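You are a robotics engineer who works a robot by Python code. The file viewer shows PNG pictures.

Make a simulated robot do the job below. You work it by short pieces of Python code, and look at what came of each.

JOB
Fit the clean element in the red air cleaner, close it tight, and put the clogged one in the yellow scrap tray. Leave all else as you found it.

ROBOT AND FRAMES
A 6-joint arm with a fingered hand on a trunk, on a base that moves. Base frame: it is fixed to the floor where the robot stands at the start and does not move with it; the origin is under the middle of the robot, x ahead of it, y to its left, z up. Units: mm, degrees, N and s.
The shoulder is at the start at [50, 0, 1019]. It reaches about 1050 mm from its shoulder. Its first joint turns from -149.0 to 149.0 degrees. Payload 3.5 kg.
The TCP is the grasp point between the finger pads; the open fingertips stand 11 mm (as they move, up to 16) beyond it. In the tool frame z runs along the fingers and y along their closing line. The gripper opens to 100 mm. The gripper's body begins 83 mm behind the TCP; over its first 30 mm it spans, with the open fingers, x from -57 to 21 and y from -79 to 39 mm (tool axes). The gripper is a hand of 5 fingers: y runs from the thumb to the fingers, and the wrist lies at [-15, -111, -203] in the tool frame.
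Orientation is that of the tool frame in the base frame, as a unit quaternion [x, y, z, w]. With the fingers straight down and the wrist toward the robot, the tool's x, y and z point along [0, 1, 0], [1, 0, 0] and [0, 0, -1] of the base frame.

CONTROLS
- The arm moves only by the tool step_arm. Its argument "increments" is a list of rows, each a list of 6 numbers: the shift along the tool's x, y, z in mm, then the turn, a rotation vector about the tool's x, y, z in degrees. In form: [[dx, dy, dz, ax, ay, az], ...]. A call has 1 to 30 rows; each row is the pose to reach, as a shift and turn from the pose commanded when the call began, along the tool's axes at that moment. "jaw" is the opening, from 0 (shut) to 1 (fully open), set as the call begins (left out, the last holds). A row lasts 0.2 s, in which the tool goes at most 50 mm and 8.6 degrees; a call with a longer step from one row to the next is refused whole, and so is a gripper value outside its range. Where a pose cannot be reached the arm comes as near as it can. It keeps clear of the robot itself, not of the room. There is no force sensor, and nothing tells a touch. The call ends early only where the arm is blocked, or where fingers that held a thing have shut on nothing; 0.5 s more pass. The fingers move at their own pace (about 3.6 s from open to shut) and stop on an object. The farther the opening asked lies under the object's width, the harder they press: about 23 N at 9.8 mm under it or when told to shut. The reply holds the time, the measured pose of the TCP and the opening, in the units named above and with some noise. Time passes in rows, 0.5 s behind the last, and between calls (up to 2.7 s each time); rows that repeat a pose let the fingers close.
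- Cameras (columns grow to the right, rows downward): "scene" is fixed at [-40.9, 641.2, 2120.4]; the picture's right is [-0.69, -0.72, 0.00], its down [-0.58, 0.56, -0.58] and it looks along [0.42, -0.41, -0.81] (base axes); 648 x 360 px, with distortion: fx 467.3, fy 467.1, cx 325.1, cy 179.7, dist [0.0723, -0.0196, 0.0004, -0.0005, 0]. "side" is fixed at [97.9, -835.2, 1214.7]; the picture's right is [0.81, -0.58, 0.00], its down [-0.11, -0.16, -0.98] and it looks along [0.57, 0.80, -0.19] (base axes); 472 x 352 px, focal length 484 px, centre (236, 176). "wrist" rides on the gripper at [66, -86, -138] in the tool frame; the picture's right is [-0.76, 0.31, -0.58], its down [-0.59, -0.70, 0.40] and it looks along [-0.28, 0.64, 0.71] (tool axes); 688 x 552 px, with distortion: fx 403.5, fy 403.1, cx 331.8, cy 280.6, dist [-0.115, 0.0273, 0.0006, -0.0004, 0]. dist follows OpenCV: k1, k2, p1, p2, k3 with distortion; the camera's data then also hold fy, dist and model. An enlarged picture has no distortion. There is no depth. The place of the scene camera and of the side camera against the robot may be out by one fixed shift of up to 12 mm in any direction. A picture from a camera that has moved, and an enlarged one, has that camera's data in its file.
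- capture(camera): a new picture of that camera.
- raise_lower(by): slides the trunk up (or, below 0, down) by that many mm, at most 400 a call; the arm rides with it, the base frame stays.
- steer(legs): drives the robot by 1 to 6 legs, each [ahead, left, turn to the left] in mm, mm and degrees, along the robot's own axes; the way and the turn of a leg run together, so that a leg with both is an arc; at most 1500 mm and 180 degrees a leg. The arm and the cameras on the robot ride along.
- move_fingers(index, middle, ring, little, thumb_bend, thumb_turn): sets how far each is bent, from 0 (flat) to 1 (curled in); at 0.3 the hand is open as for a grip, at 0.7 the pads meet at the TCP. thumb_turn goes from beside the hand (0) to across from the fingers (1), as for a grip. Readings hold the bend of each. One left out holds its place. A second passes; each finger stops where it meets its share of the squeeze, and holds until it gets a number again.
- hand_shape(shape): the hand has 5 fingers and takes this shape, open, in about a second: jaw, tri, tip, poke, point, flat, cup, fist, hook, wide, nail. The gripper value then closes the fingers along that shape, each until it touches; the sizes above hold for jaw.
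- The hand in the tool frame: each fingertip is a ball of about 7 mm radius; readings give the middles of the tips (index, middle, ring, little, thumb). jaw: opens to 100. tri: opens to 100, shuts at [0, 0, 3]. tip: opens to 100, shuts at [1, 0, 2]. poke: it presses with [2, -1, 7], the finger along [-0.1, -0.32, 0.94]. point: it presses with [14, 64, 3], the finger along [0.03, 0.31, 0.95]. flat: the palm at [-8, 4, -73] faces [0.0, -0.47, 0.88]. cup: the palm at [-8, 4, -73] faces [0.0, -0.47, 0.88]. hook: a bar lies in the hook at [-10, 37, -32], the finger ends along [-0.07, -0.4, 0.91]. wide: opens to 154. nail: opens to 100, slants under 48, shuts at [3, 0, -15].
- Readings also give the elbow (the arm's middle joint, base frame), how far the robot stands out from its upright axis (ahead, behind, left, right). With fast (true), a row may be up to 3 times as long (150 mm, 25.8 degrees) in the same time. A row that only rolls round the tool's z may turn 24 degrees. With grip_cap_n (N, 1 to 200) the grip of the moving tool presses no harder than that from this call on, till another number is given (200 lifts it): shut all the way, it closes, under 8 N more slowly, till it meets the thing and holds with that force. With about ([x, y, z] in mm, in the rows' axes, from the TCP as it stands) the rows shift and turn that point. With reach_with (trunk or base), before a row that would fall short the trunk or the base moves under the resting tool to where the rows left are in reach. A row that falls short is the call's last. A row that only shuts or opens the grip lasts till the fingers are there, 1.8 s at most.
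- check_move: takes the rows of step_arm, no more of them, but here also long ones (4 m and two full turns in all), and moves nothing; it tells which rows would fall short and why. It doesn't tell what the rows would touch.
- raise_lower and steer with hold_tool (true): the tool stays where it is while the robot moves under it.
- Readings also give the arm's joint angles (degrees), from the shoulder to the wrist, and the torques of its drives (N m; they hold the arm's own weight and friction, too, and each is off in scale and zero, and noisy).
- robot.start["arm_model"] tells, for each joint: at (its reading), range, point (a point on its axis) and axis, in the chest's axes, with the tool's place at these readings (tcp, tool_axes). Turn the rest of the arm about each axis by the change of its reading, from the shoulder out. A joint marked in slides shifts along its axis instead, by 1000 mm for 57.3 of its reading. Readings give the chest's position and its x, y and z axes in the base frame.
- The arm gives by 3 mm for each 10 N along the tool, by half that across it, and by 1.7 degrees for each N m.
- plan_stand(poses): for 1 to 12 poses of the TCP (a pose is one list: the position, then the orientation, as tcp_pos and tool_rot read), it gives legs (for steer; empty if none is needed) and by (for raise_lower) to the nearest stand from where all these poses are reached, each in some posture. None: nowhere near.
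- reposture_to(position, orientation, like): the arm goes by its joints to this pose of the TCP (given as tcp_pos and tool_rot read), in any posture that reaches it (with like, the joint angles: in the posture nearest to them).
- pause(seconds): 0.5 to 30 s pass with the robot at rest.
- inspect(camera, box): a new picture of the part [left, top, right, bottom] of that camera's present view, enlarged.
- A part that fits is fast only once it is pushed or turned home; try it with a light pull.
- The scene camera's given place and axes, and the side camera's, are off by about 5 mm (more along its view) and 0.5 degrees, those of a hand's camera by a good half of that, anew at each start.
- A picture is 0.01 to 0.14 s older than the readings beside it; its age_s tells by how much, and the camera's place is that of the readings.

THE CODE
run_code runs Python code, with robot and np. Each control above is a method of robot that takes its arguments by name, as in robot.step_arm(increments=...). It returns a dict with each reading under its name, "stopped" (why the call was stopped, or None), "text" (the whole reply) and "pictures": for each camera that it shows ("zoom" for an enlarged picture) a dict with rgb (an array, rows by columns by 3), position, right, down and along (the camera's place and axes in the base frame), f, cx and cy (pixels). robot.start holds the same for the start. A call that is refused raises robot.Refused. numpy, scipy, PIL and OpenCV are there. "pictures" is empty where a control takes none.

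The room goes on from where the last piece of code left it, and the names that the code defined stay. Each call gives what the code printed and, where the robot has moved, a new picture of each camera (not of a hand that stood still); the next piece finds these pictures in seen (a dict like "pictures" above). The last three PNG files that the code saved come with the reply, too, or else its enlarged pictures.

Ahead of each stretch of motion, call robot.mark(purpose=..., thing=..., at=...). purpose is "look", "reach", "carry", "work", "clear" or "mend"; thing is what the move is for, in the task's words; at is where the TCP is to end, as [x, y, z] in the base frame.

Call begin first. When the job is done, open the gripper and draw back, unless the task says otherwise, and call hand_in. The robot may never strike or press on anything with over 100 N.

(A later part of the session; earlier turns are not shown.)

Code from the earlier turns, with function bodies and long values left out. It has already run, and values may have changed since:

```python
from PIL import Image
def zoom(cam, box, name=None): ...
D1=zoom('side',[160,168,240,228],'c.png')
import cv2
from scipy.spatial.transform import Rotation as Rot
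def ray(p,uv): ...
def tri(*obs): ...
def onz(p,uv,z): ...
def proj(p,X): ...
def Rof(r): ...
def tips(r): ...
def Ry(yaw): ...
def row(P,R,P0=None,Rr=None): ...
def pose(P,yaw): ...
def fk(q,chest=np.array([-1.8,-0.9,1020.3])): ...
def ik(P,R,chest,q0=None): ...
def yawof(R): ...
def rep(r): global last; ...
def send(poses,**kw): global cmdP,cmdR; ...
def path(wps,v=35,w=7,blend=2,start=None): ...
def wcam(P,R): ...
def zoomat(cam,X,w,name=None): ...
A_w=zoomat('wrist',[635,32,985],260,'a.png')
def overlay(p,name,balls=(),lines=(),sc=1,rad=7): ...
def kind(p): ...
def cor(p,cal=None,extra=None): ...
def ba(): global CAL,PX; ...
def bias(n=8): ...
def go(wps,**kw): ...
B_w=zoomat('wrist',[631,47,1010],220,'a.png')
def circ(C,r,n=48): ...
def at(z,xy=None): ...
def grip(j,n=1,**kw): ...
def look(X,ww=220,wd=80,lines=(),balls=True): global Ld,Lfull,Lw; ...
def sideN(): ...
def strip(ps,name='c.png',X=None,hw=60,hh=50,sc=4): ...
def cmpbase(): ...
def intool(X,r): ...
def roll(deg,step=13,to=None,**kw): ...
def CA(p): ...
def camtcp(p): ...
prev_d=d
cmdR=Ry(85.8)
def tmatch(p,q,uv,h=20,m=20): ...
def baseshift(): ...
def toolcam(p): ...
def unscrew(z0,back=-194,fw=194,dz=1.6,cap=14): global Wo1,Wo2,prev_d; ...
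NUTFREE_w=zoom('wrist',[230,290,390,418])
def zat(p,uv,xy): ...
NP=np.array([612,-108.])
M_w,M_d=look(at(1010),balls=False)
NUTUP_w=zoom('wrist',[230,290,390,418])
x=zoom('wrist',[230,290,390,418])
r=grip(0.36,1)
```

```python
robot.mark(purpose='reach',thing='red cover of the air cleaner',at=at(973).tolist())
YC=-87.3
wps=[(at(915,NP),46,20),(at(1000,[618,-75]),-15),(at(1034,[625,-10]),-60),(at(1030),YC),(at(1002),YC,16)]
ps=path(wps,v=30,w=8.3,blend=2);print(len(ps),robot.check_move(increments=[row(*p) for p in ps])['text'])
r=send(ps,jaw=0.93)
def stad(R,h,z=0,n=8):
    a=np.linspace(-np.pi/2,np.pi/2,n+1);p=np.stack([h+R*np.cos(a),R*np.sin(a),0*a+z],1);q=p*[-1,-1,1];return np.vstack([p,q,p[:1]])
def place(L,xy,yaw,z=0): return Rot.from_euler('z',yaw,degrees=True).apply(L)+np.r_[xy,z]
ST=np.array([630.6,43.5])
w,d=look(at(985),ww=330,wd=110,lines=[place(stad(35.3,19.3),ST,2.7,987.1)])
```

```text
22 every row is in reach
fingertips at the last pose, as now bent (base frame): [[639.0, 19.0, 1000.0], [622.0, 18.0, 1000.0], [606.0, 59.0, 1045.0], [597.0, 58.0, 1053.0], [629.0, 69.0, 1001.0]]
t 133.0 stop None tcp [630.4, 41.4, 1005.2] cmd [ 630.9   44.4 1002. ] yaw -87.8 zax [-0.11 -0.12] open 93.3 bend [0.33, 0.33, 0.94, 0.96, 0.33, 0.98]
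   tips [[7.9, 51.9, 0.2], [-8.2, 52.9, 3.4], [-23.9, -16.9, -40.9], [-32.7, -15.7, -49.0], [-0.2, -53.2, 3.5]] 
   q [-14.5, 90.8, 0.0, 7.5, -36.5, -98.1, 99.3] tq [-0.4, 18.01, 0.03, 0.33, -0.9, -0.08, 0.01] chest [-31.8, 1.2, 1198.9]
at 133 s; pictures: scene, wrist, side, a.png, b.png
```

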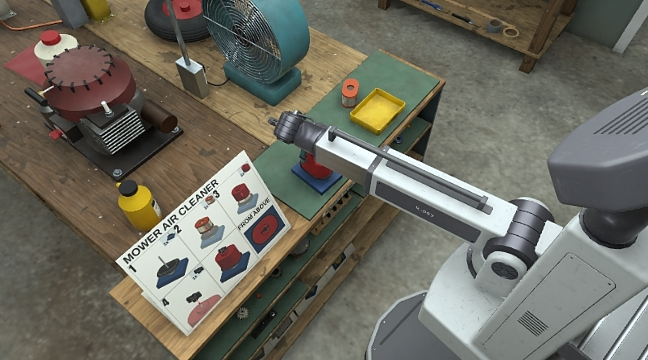

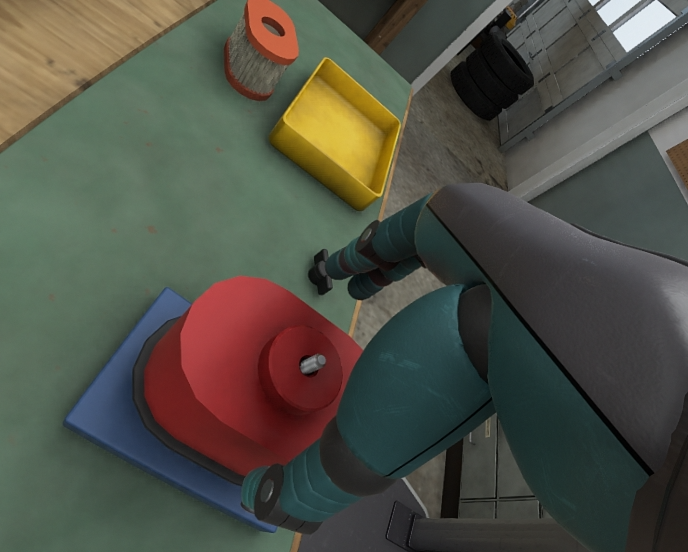

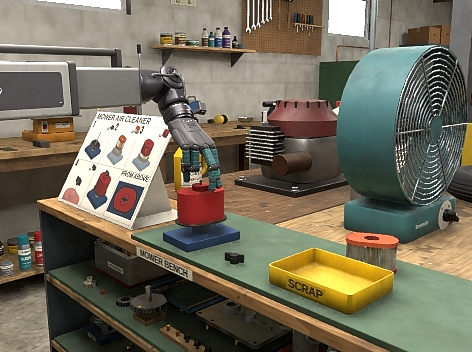

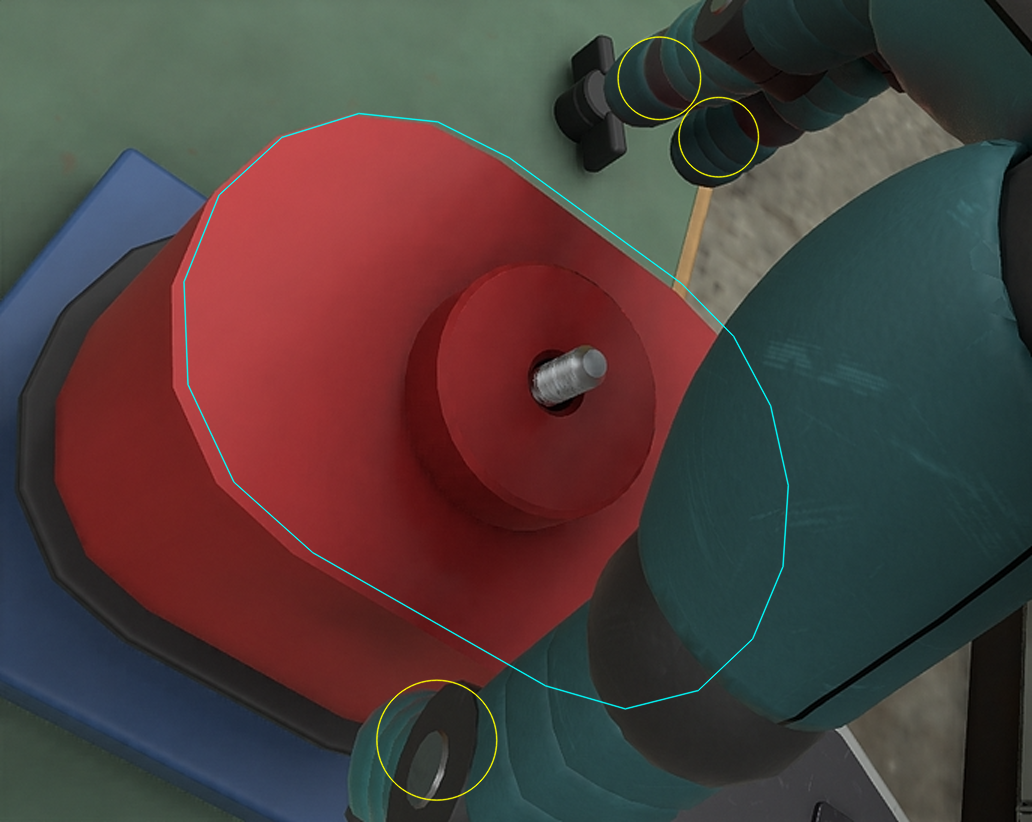

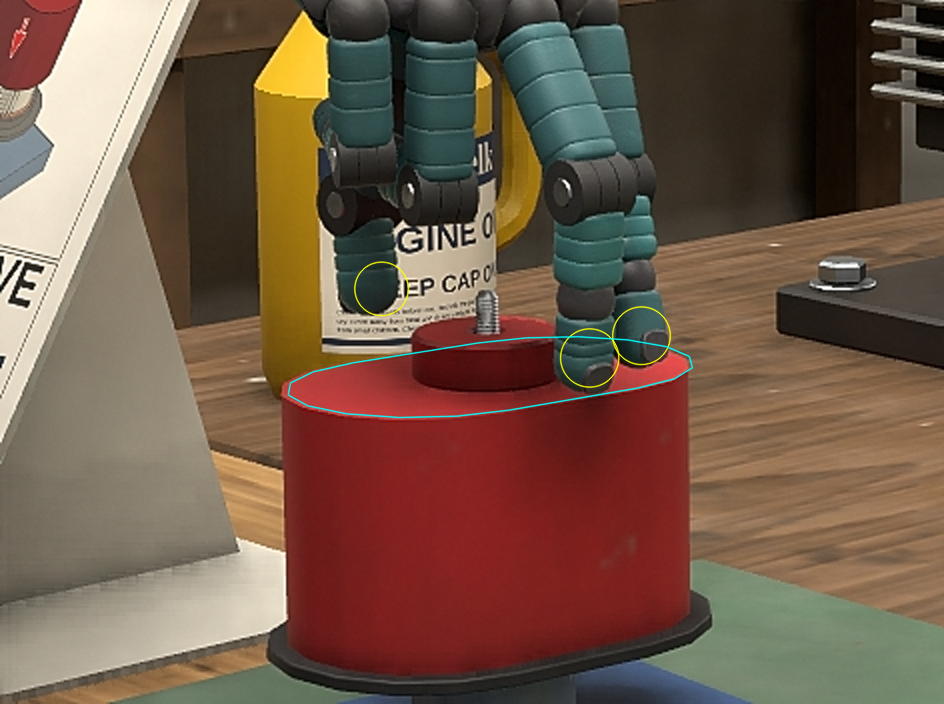

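```python
YC=-87.0
r=go([(at(971),YC)],v=16,blend=1,jaw=0.85)
COV0_w=zoom('wrist',[100,230,460,518]);COV0_full=robot.capture(camera='wrist')['pictures']['wrist']
r=grip(0,1,grip_cap_n=16)
COV1_w=zoom('wrist',[100,230,460,518]);COV1_r=r
w,d=look(at(975),ww=380,wd=110,balls=False)
```

```text
t 134.0 stop None tcp [628.6, 43.7, 972.4] cmd [630.9  44.4 971. ] yaw -87.3 zax [-0.11 -0.23] open 83.9 bend [0.36, 0.37, 0.94, 0.96, 0.36, 0.99]
   tips [[9.1, 48.7, 2.3], [-9.5, 47.1, 3.6], [-23.9, -16.9, -40.9], [-32.7, -15.7, -49.0], [0.2, -47.9, 2.6]] 
   q [-14.5, 87.8, 0.0, 7.5, -36.4, -95.4, 100.7] tq [0.23, 17.87, -0.04, -0.81, -0.85, 0.04, -0.01] chest [-31.8, 1.3, 1198.9]
t 135.7 stop None tcp [628.5, 43.4, 972.9] cmd [630.9  44.4 971. ] yaw -87.3 zax [-0.11 -0.12] open 65.9 bend [0.43, 0.45, 0.97, 1.0, 0.43, 0.99]
   tips [[8.7, 41.6, 3.9], [-7.8, 37.9, 4.1], [-23.2, -19.2, -46.7], [-30.5, -17.9, -57.1], [-0.1, -43.5, 2.8]] 
   q [-14.5, 87.9, 0.0, 7.5, -36.3, -95.4, 100.7] tq [-0.33, 17.9, -0.1, -0.69, -0.71, -0.01, -0.02] chest [-31.9, 1.1, 1198.9]
at 136 s; pictures: scene, wrist, side, a.png, b.png
```

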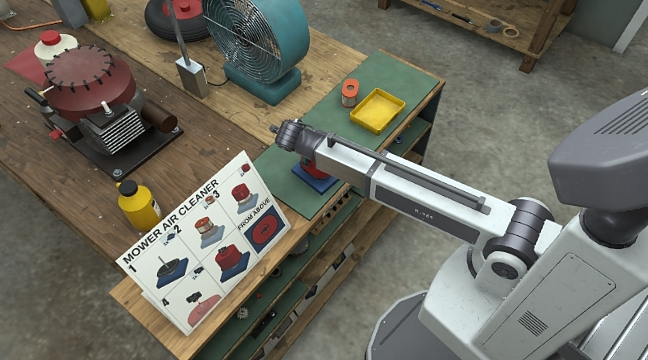

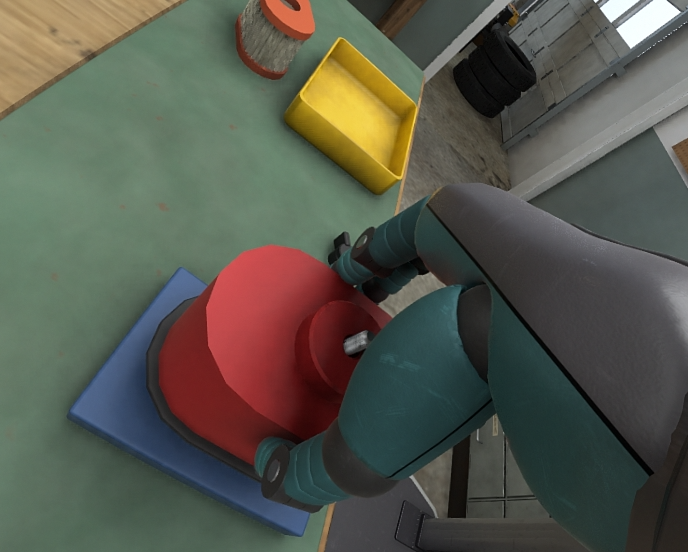

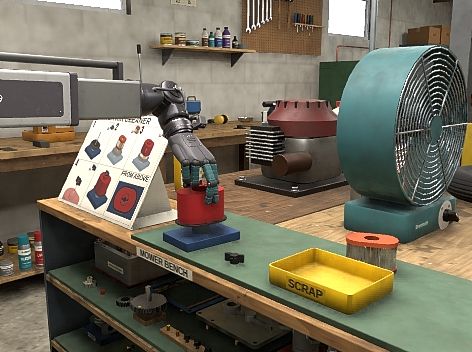

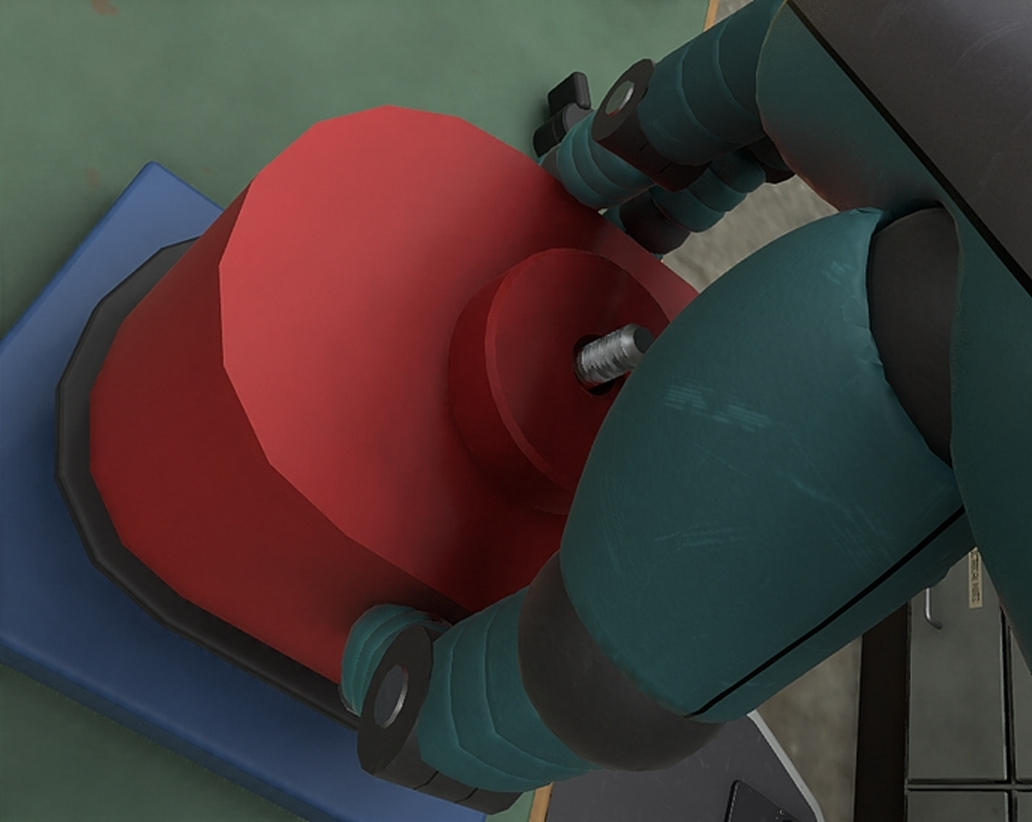

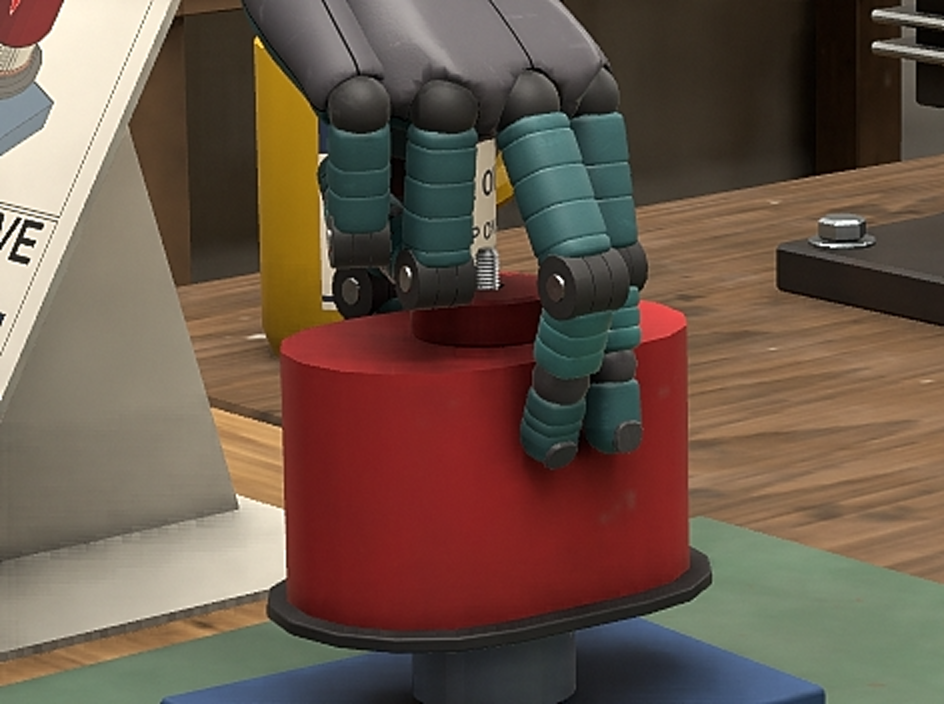

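```python
CPOS=np.array([742,-108.])
robot.mark(purpose='carry',thing='red cover of the air cleaner',at=at(925,CPOS).tolist())
r=send([(at(974),cmdR),(at(980),cmdR),(at(989),cmdR)])
COV2_w=zoom('wrist',[100,230,460,518])
w,d=look(at(960),ww=380,wd=130,balls=False)
```

```text
t 136.8 stop None tcp [631.7, 42.9, 991.4] cmd [630.9  44.4 989. ] yaw -87.3 zax [-0.11 -0.12] open 66.2 bend [0.43, 0.45, 1.0, 1.0, 0.43, 0.99]
   tips [[8.7, 41.6, 3.9], [-7.8, 37.9, 4.1], [-23.5, -18.7, -53.5], [-31.8, -16.7, -62.6], [-0.1, -43.5, 2.8]] 
   q [-14.5, 89.5, 0.0, 7.5, -36.5, -96.8, 99.7] tq [-0.63, 19.27, 0.1, 0.86, -0.83, 0.04, -0.01] chest [-31.7, 1.1, 1198.9]
at 137 s; pictures: scene, wrist, side, a.png, b.png
```

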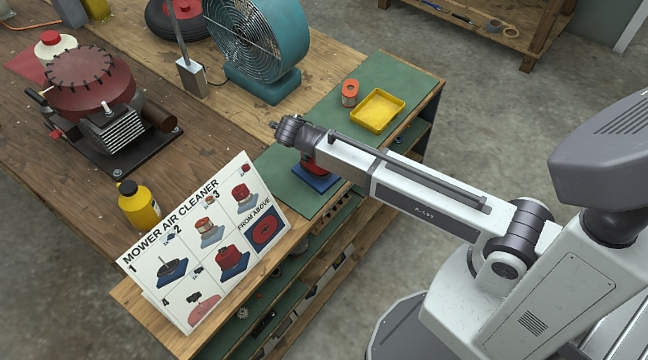

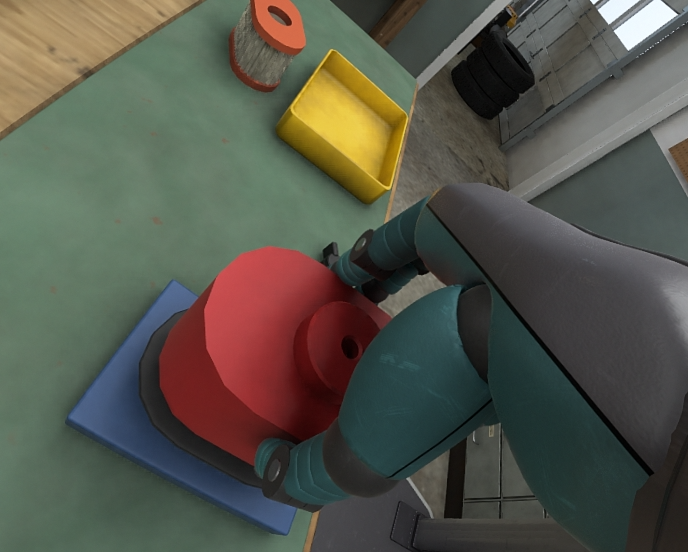

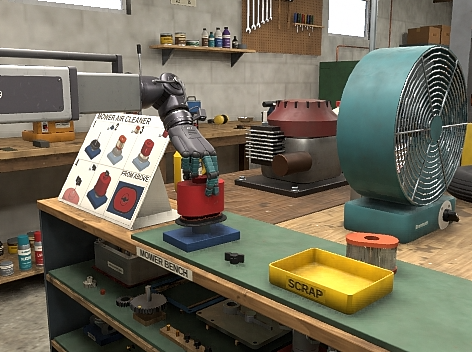

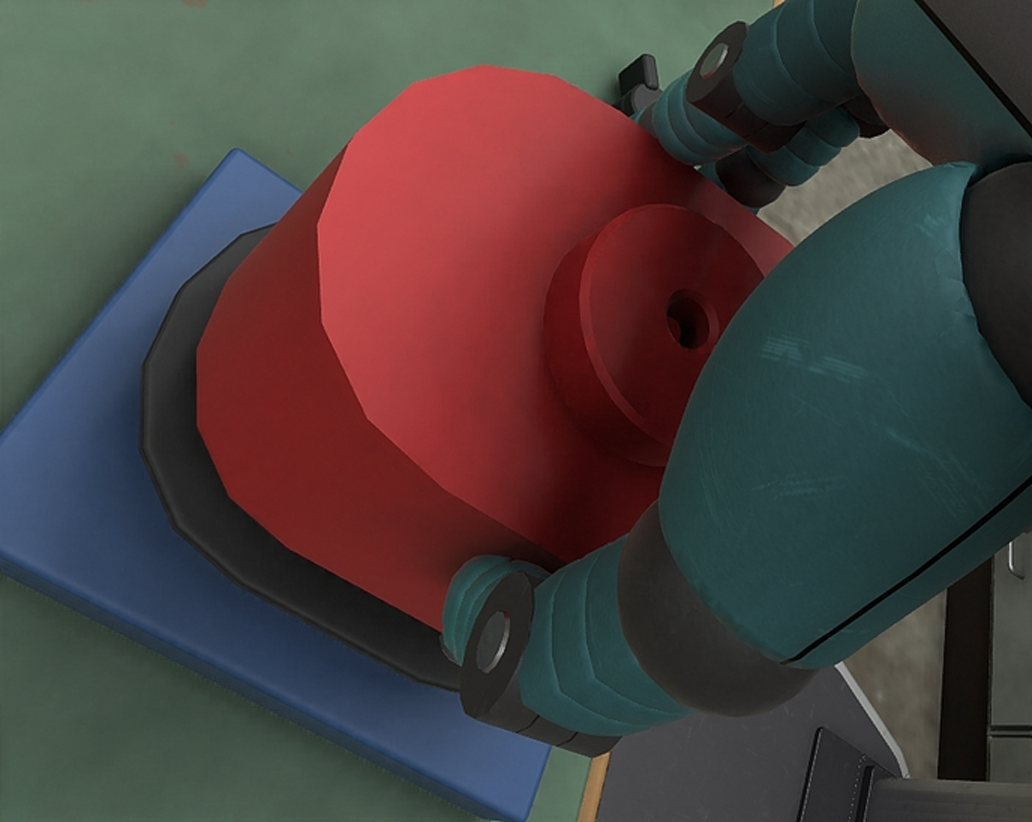

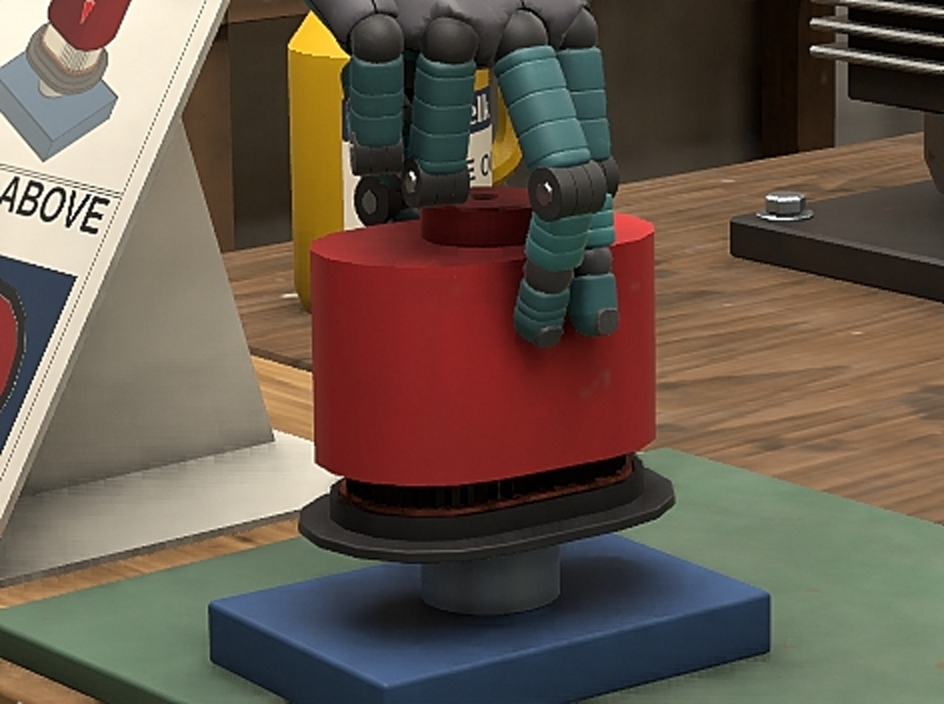

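```python
print('cover bottom',zat(D1,(233,333),[607.5,10.5]),zat(D1,(233,155),[607.5,10.5]))
r=go([(at(1072),YC)],v=22,blend=1.5)
COVUP_w=zoom('wrist',[20,220,420,540]);COVUP_d=zoomat('side',at(990),140);COVUP_s=zoom('scene',[262,135,370,195]);COVUP_r=r
Image.fromarray(cv2.resize(COVUP_d['rgb'],None,fx=2,fy=2,interpolation=cv2.INTER_CUBIC)).save('b.png');Image.fromarray(COVUP_w['rgb']).save('a.png')
```

```text
cover bottom 920.0932531325544 985.7227503604811
t 138.3 stop None tcp [630.5, 43.2, 1075.1] cmd [ 630.9   44.4 1072. ] yaw -87.3 zax [-0.11 -0.23] open 66.1 bend [0.43, 0.46, 1.0, 1.0, 0.43, 0.99]
   tips [[8.7, 41.6, 3.9], [-9.2, 38.1, 4.5], [-23.7, -18.6, -54.5], [-32.9, -16.8, -62.6], [1.1, -42.7, 3.0]] 
   q [-14.5, 97.3, 0.0, 7.8, -37.3, -103.0, 94.9] tq [-0.3, 18.16, -0.02, 3.61, -0.98, 0.09, 0.05] chest [-31.7, 1.2, 1198.9]
at 138 s; pictures: scene, wrist, side, b.png, a.png
```

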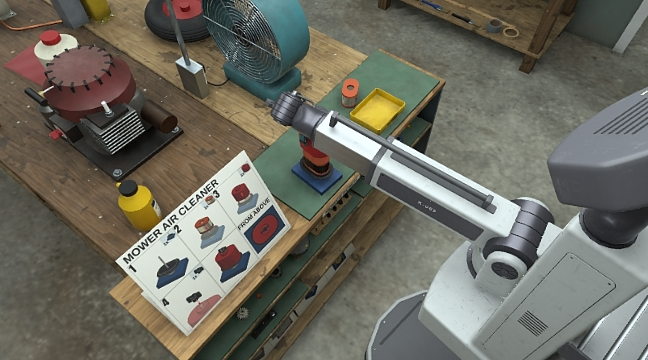

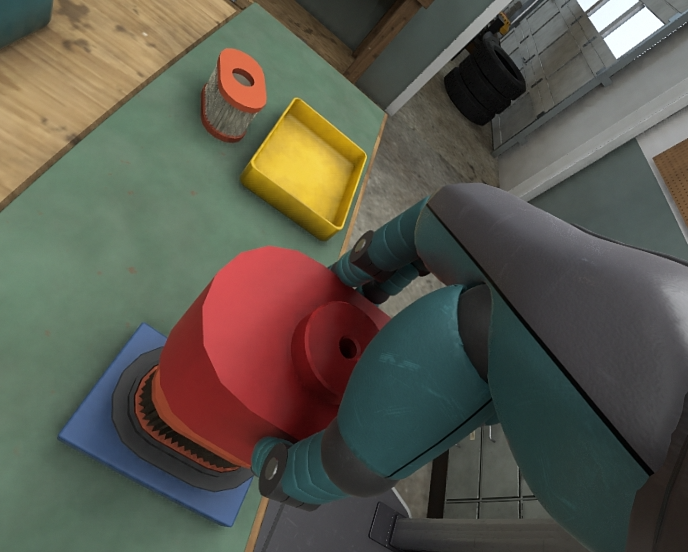

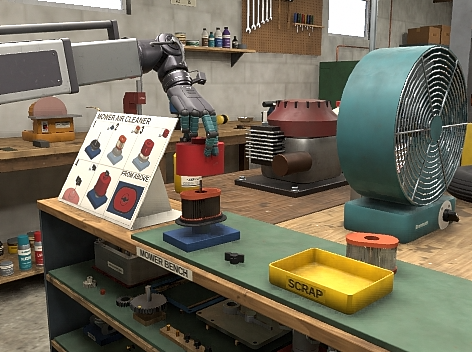

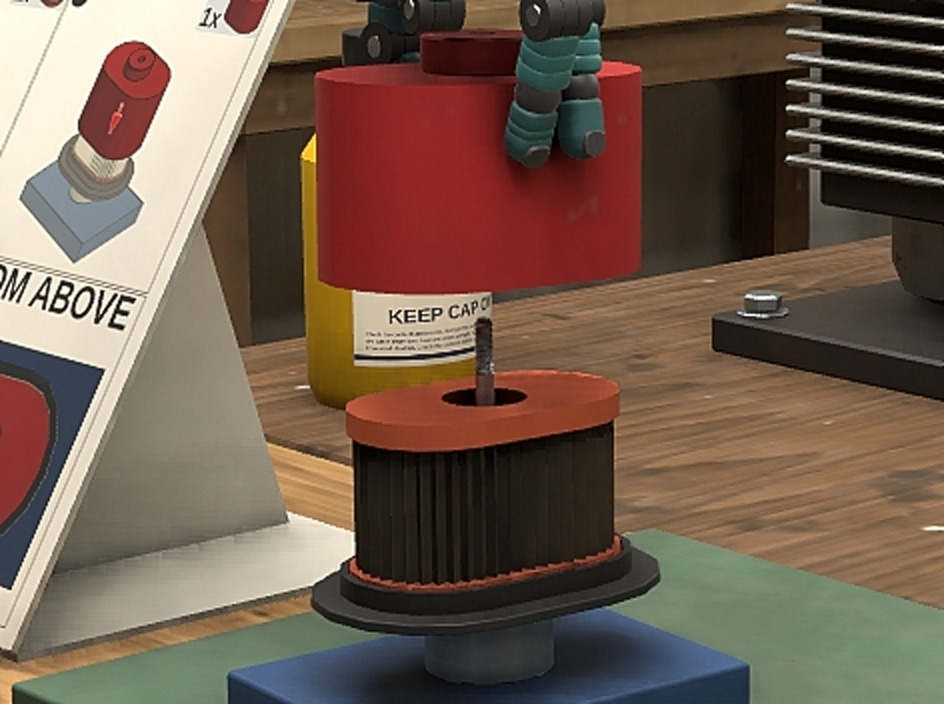

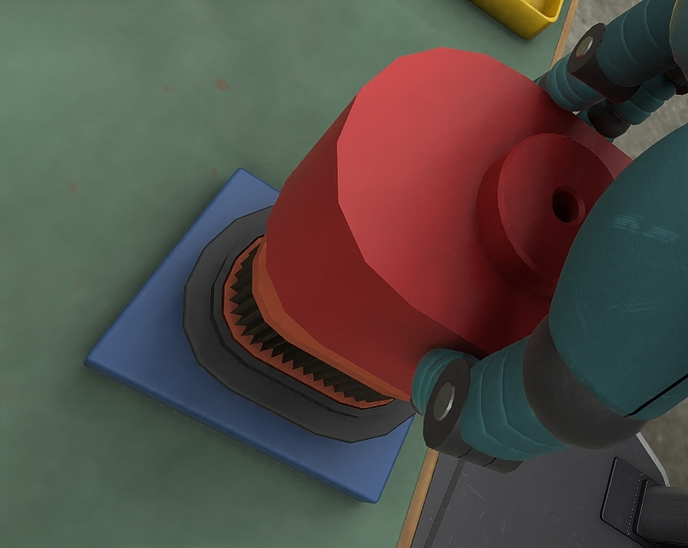

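```python
wps=[(at(1072,[690,-40]),YC),(at(1020,CPOS),YC),(at(936,CPOS),YC,26),(at(924,CPOS),YC,7)]
ps=path(wps,v=34,blend=1.5);print(len(ps),robot.check_move(increments=[row(*p) for p in ps])['text'][:60])
r=send(ps)
COV3_w=zoom('wrist',[100,230,460,518])
w,d=look(at(915,CPOS),ww=380,wd=130,balls=False,lines=[place(stad(35.3,19.3),CPOS+[-.3,-.9],2.7,873)])
```

```text
13 every row is in reach
fingertips at the last pose, as now be
t 141.4 stop None tcp [742.4, -109.4, 926.5] cmd [ 742. -108.  924.] yaw -87.3 zax [-0.11 -0.23] open 65.8 bend [0.43, 0.46, 1.0, 1.0, 0.43, 0.99]
   tips [[8.7, 41.6, 3.9], [-9.2, 38.1, 4.5], [-23.7, -18.6, -54.5], [-32.9, -16.8, -62.6], [0.1, -42.9, 2.7]] 
   q [-0.1, 84.3, 0.0, 12.9, -37.3, -84.0, 91.2] tq [0.05, 22.34, -0.03, -2.64, -0.92, 0.07, 0.01] chest [-31.4, 0.8, 1198.9]
at 141 s; pictures: scene, wrist, side, a.png, b.png
```

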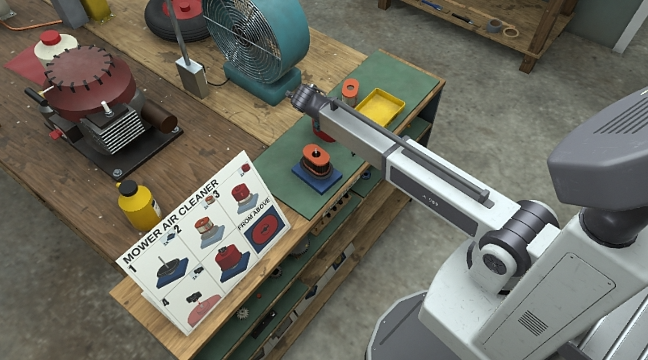

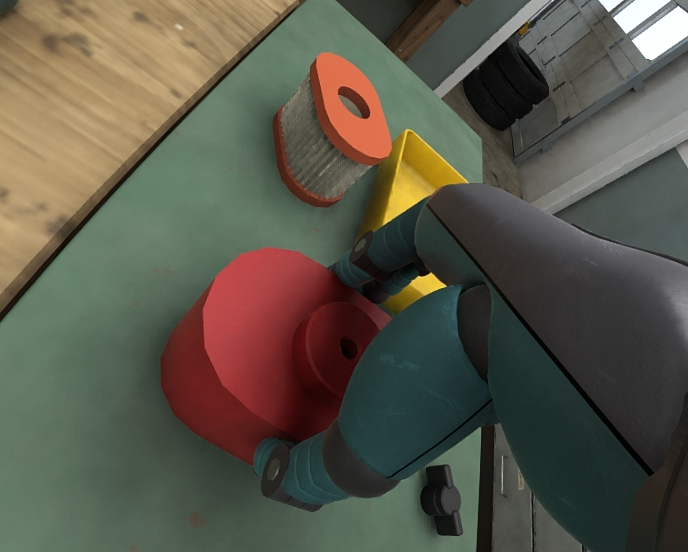

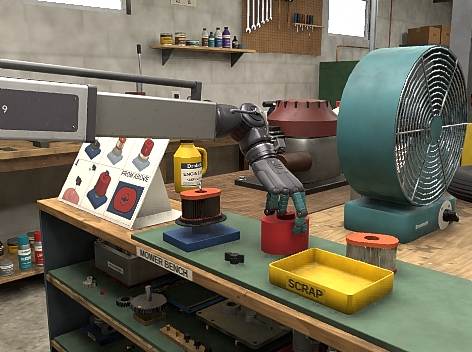

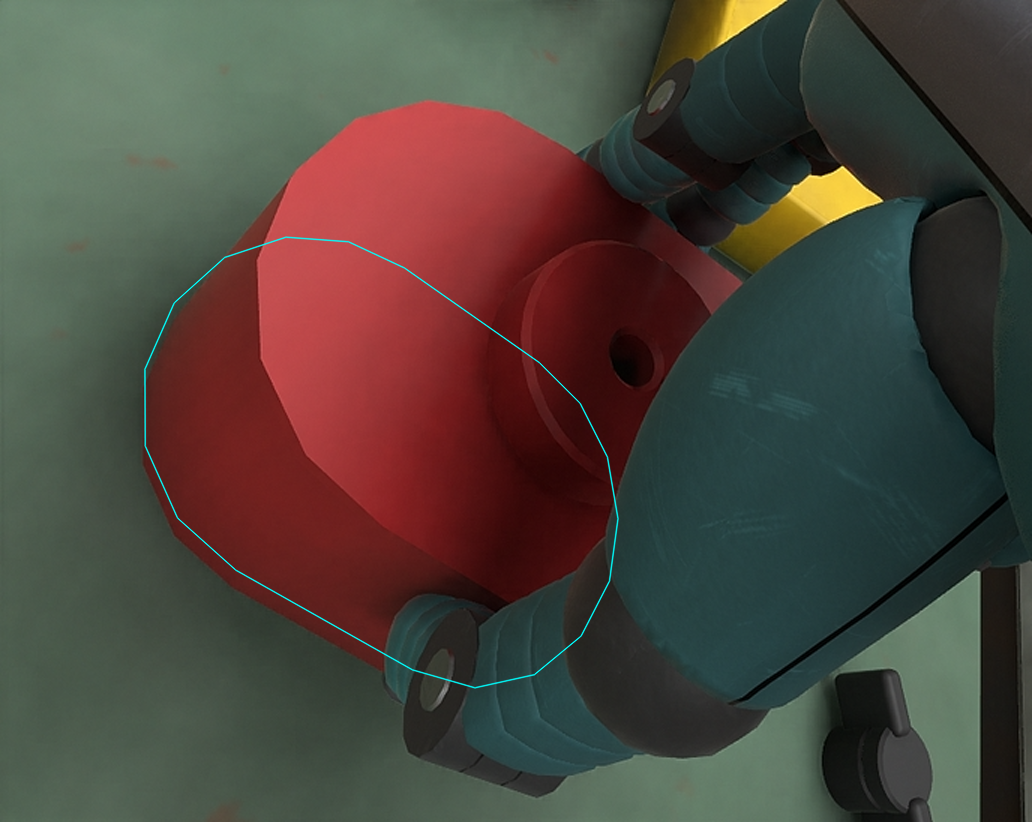

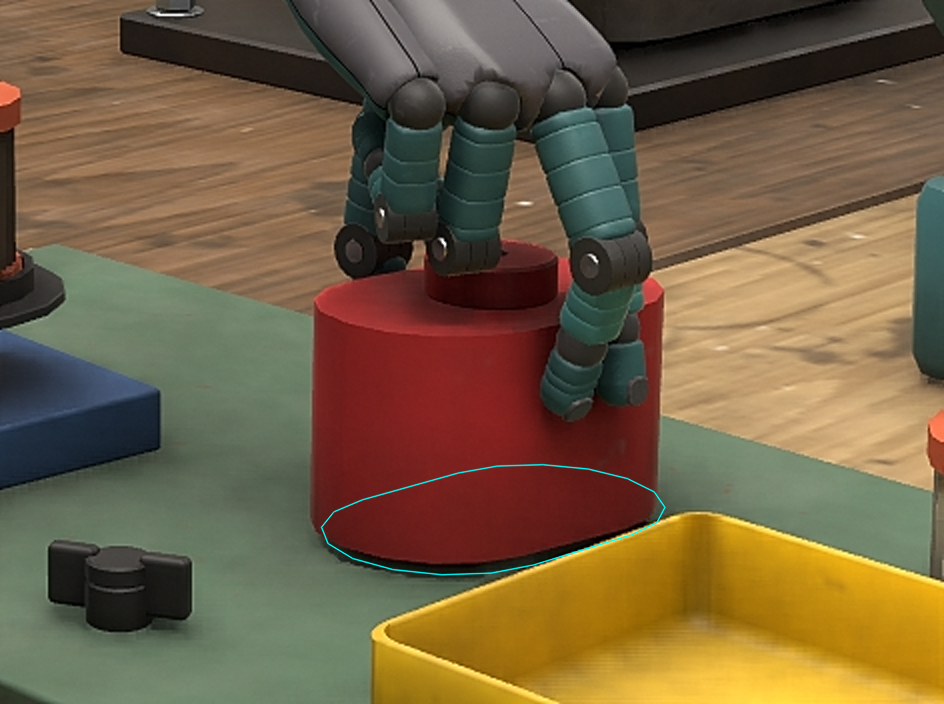

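```python
r=send([(at(921.6,CPOS),cmdR)])
r=grip(0.88,1)
COV4_w=zoom('wrist',[100,230,460,518]);COV4_r=r
COV4_d=zoomat('side',at(915,CPOS),130)
EL_w=zoomat('wrist',[798,-283,905],220,'a.png')
OLD_d=zoom('side',[160,172,240,232]);OLD_s=zoom('scene',[262,135,370,195])
def big(p,name,sc=2,g=1): 
    im=cv2.resize(p['rgb'],None,fx=sc,fy=sc,interpolation=cv2.INTER_CUBIC);Image.fromarray((255*(im/255.)**g).astype(np.uint8)).save(name)
big(OLD_d,'b.png',2,.75);big(OLD_s,'c.png',2,.8);big(EL_w,'a.png',1.5)
```

```text
t 142.0 stop None tcp [740.4, -109.5, 922.4] cmd [ 742.  -108.   921.6] yaw -87.3 zax [-0.11 -0.23] open 65.7 bend [0.43, 0.46, 1.0, 1.0, 0.43, 0.99]
   tips [[8.7, 41.6, 3.9], [-9.3, 37.9, 4.3], [-23.7, -18.6, -54.5], [-32.9, -16.8, -62.6], [0.1, -42.9, 2.7]] 
   q [-0.1, 84.1, 0.0, 12.9, -37.3, -83.8, 91.4] tq [-0.26, 20.9, 0.04, -2.79, -0.72, 0.08, -0.02] chest [-31.6, 0.8, 1198.9]
t 143.7 stop None tcp [740.8, -109.6, 922.4] cmd [ 742.  -108.   921.6] yaw -87.3 zax [-0.11 -0.23] open 87.2 bend [0.35, 0.35, 0.94, 0.96, 0.35, 0.99]
   tips [[9.5, 49.7, 1.3], [-9.0, 50.4, 3.7], [-23.6, -16.8, -40.7], [-33.0, -15.7, -49.6], [-0.4, -51.6, 1.9]] 
   q [-0.1, 84.1, 0.0, 12.9, -37.3, -83.8, 91.4] tq [-0.02, 21.06, -0.11, -2.63, -0.86, 0.1, 0.02] chest [-31.5, 0.8, 1198.9]
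at 144 s; pictures: scene, wrist, side, b.png, c.png, a.png
```

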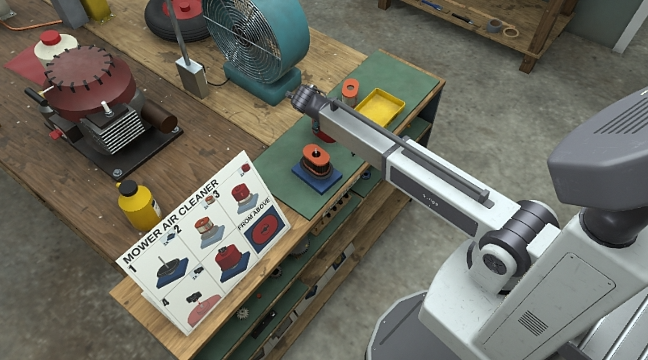

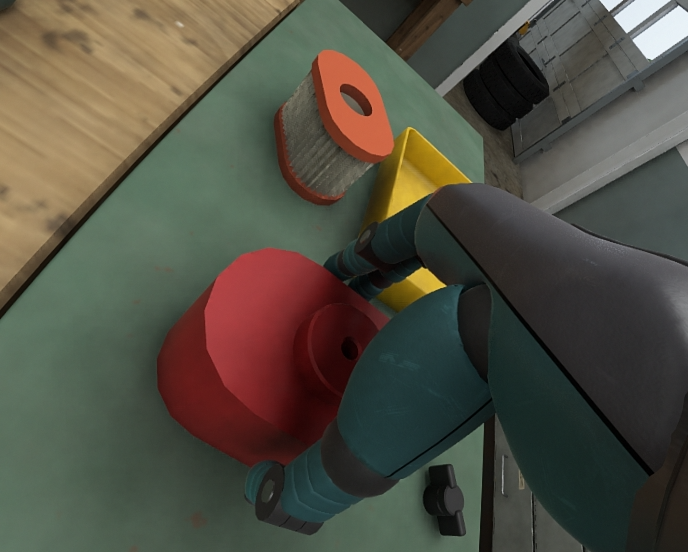

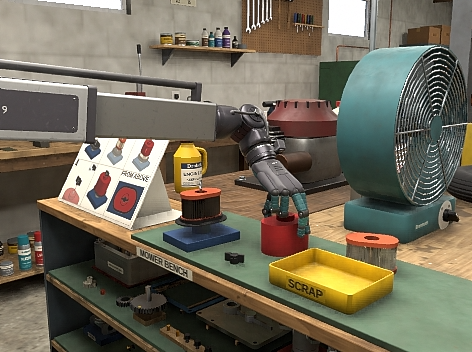

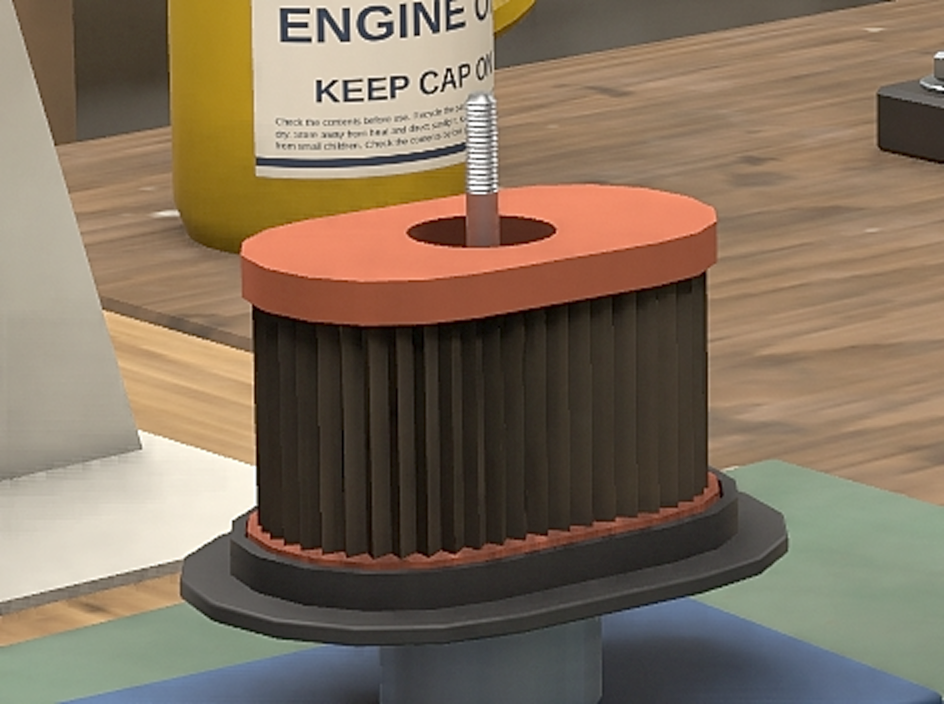

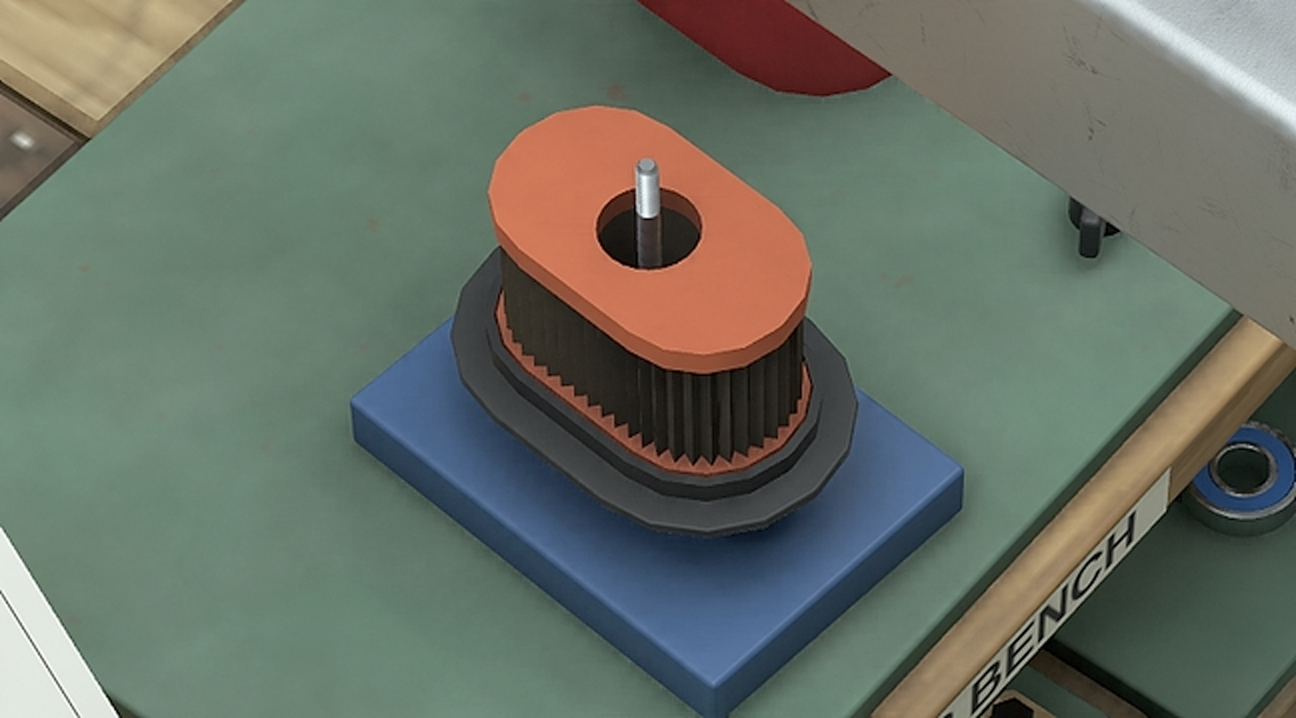

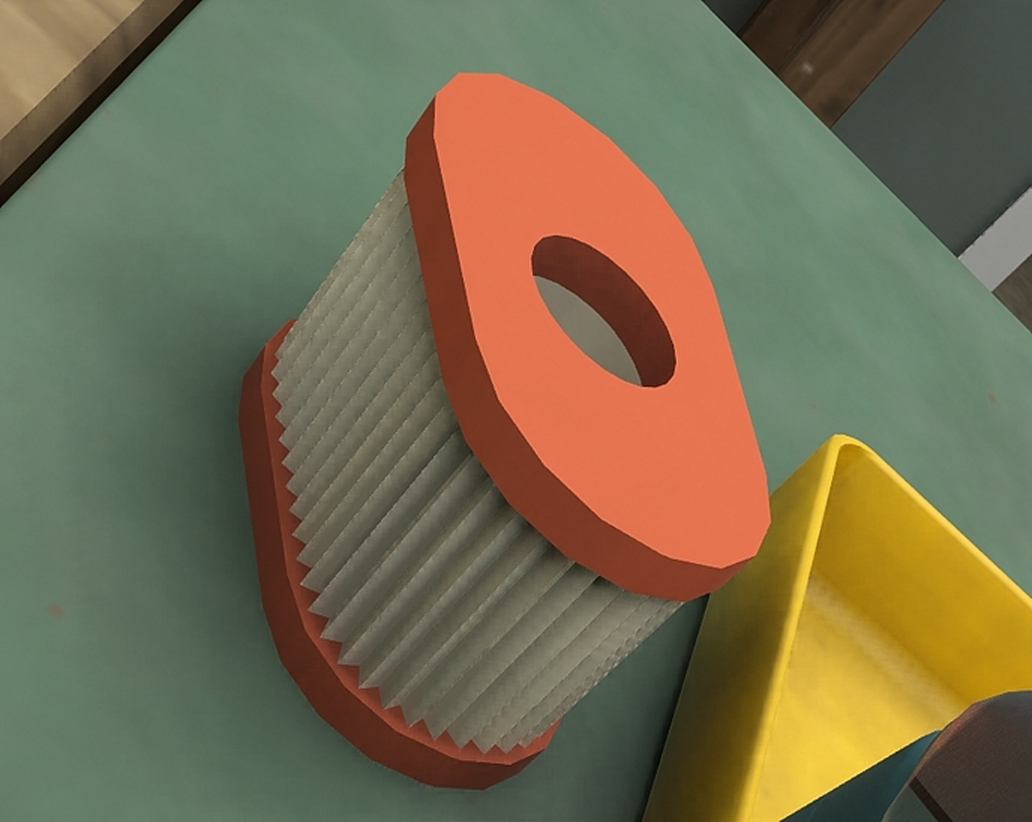

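```python
print('old top',zat(OLD_d,(241,115.5),ST),'stud top',zat(OLD_d,(241,47),ST))
robot.mark(purpose='reach',thing='clogged element',at=at(973).tolist())
wps=[(at(975,CPOS),YC,25),(at(1030,[690,-35]),YC),(at(1030),YC),(at(971.5),YC,20)]
ps=path(wps,v=34,blend=1.5);print(len(ps),robot.check_move(increments=[row(*p) for p in ps])['text'][:60])
r=send(ps,jaw=0.8)
OLD0_w=zoom('wrist',[100,230,460,518]);OLD0_r=r;OLD0_full=robot.capture(camera='wrist')['pictures']['wrist']
w,d=look(at(965),ww=380,wd=110,lines=[place(stad(27.5,19.3),ST,2.7,982)])
```

```text
old top 982.5625968076235 stud top 1008.3672735807863
13 every row is in reach
fingertips at the last pose, as now be
t 146.6 stop None tcp [630.3, 42.5, 973.5] cmd [630.9  44.4 971.5] yaw -87.3 zax [-0.11 -0.23] open 80.4 bend [0.38, 0.38, 0.94, 0.96, 0.37, 0.99]
   tips [[9.3, 46.1, 3.2], [-9.4, 47.8, 4.9], [-23.6, -16.8, -40.7], [-33.0, -15.4, -49.1], [0.0, -47.7, 3.2]] 
   q [-14.5, 87.9, 0.0, 7.5, -36.4, -95.5, 100.6] tq [0.22, 18.72, 0.03, -0.87, -0.81, 0.01, -0.02] chest [-31.8, 1.3, 1198.9]
at 147 s; pictures: scene, wrist, side, a.png, b.png
```

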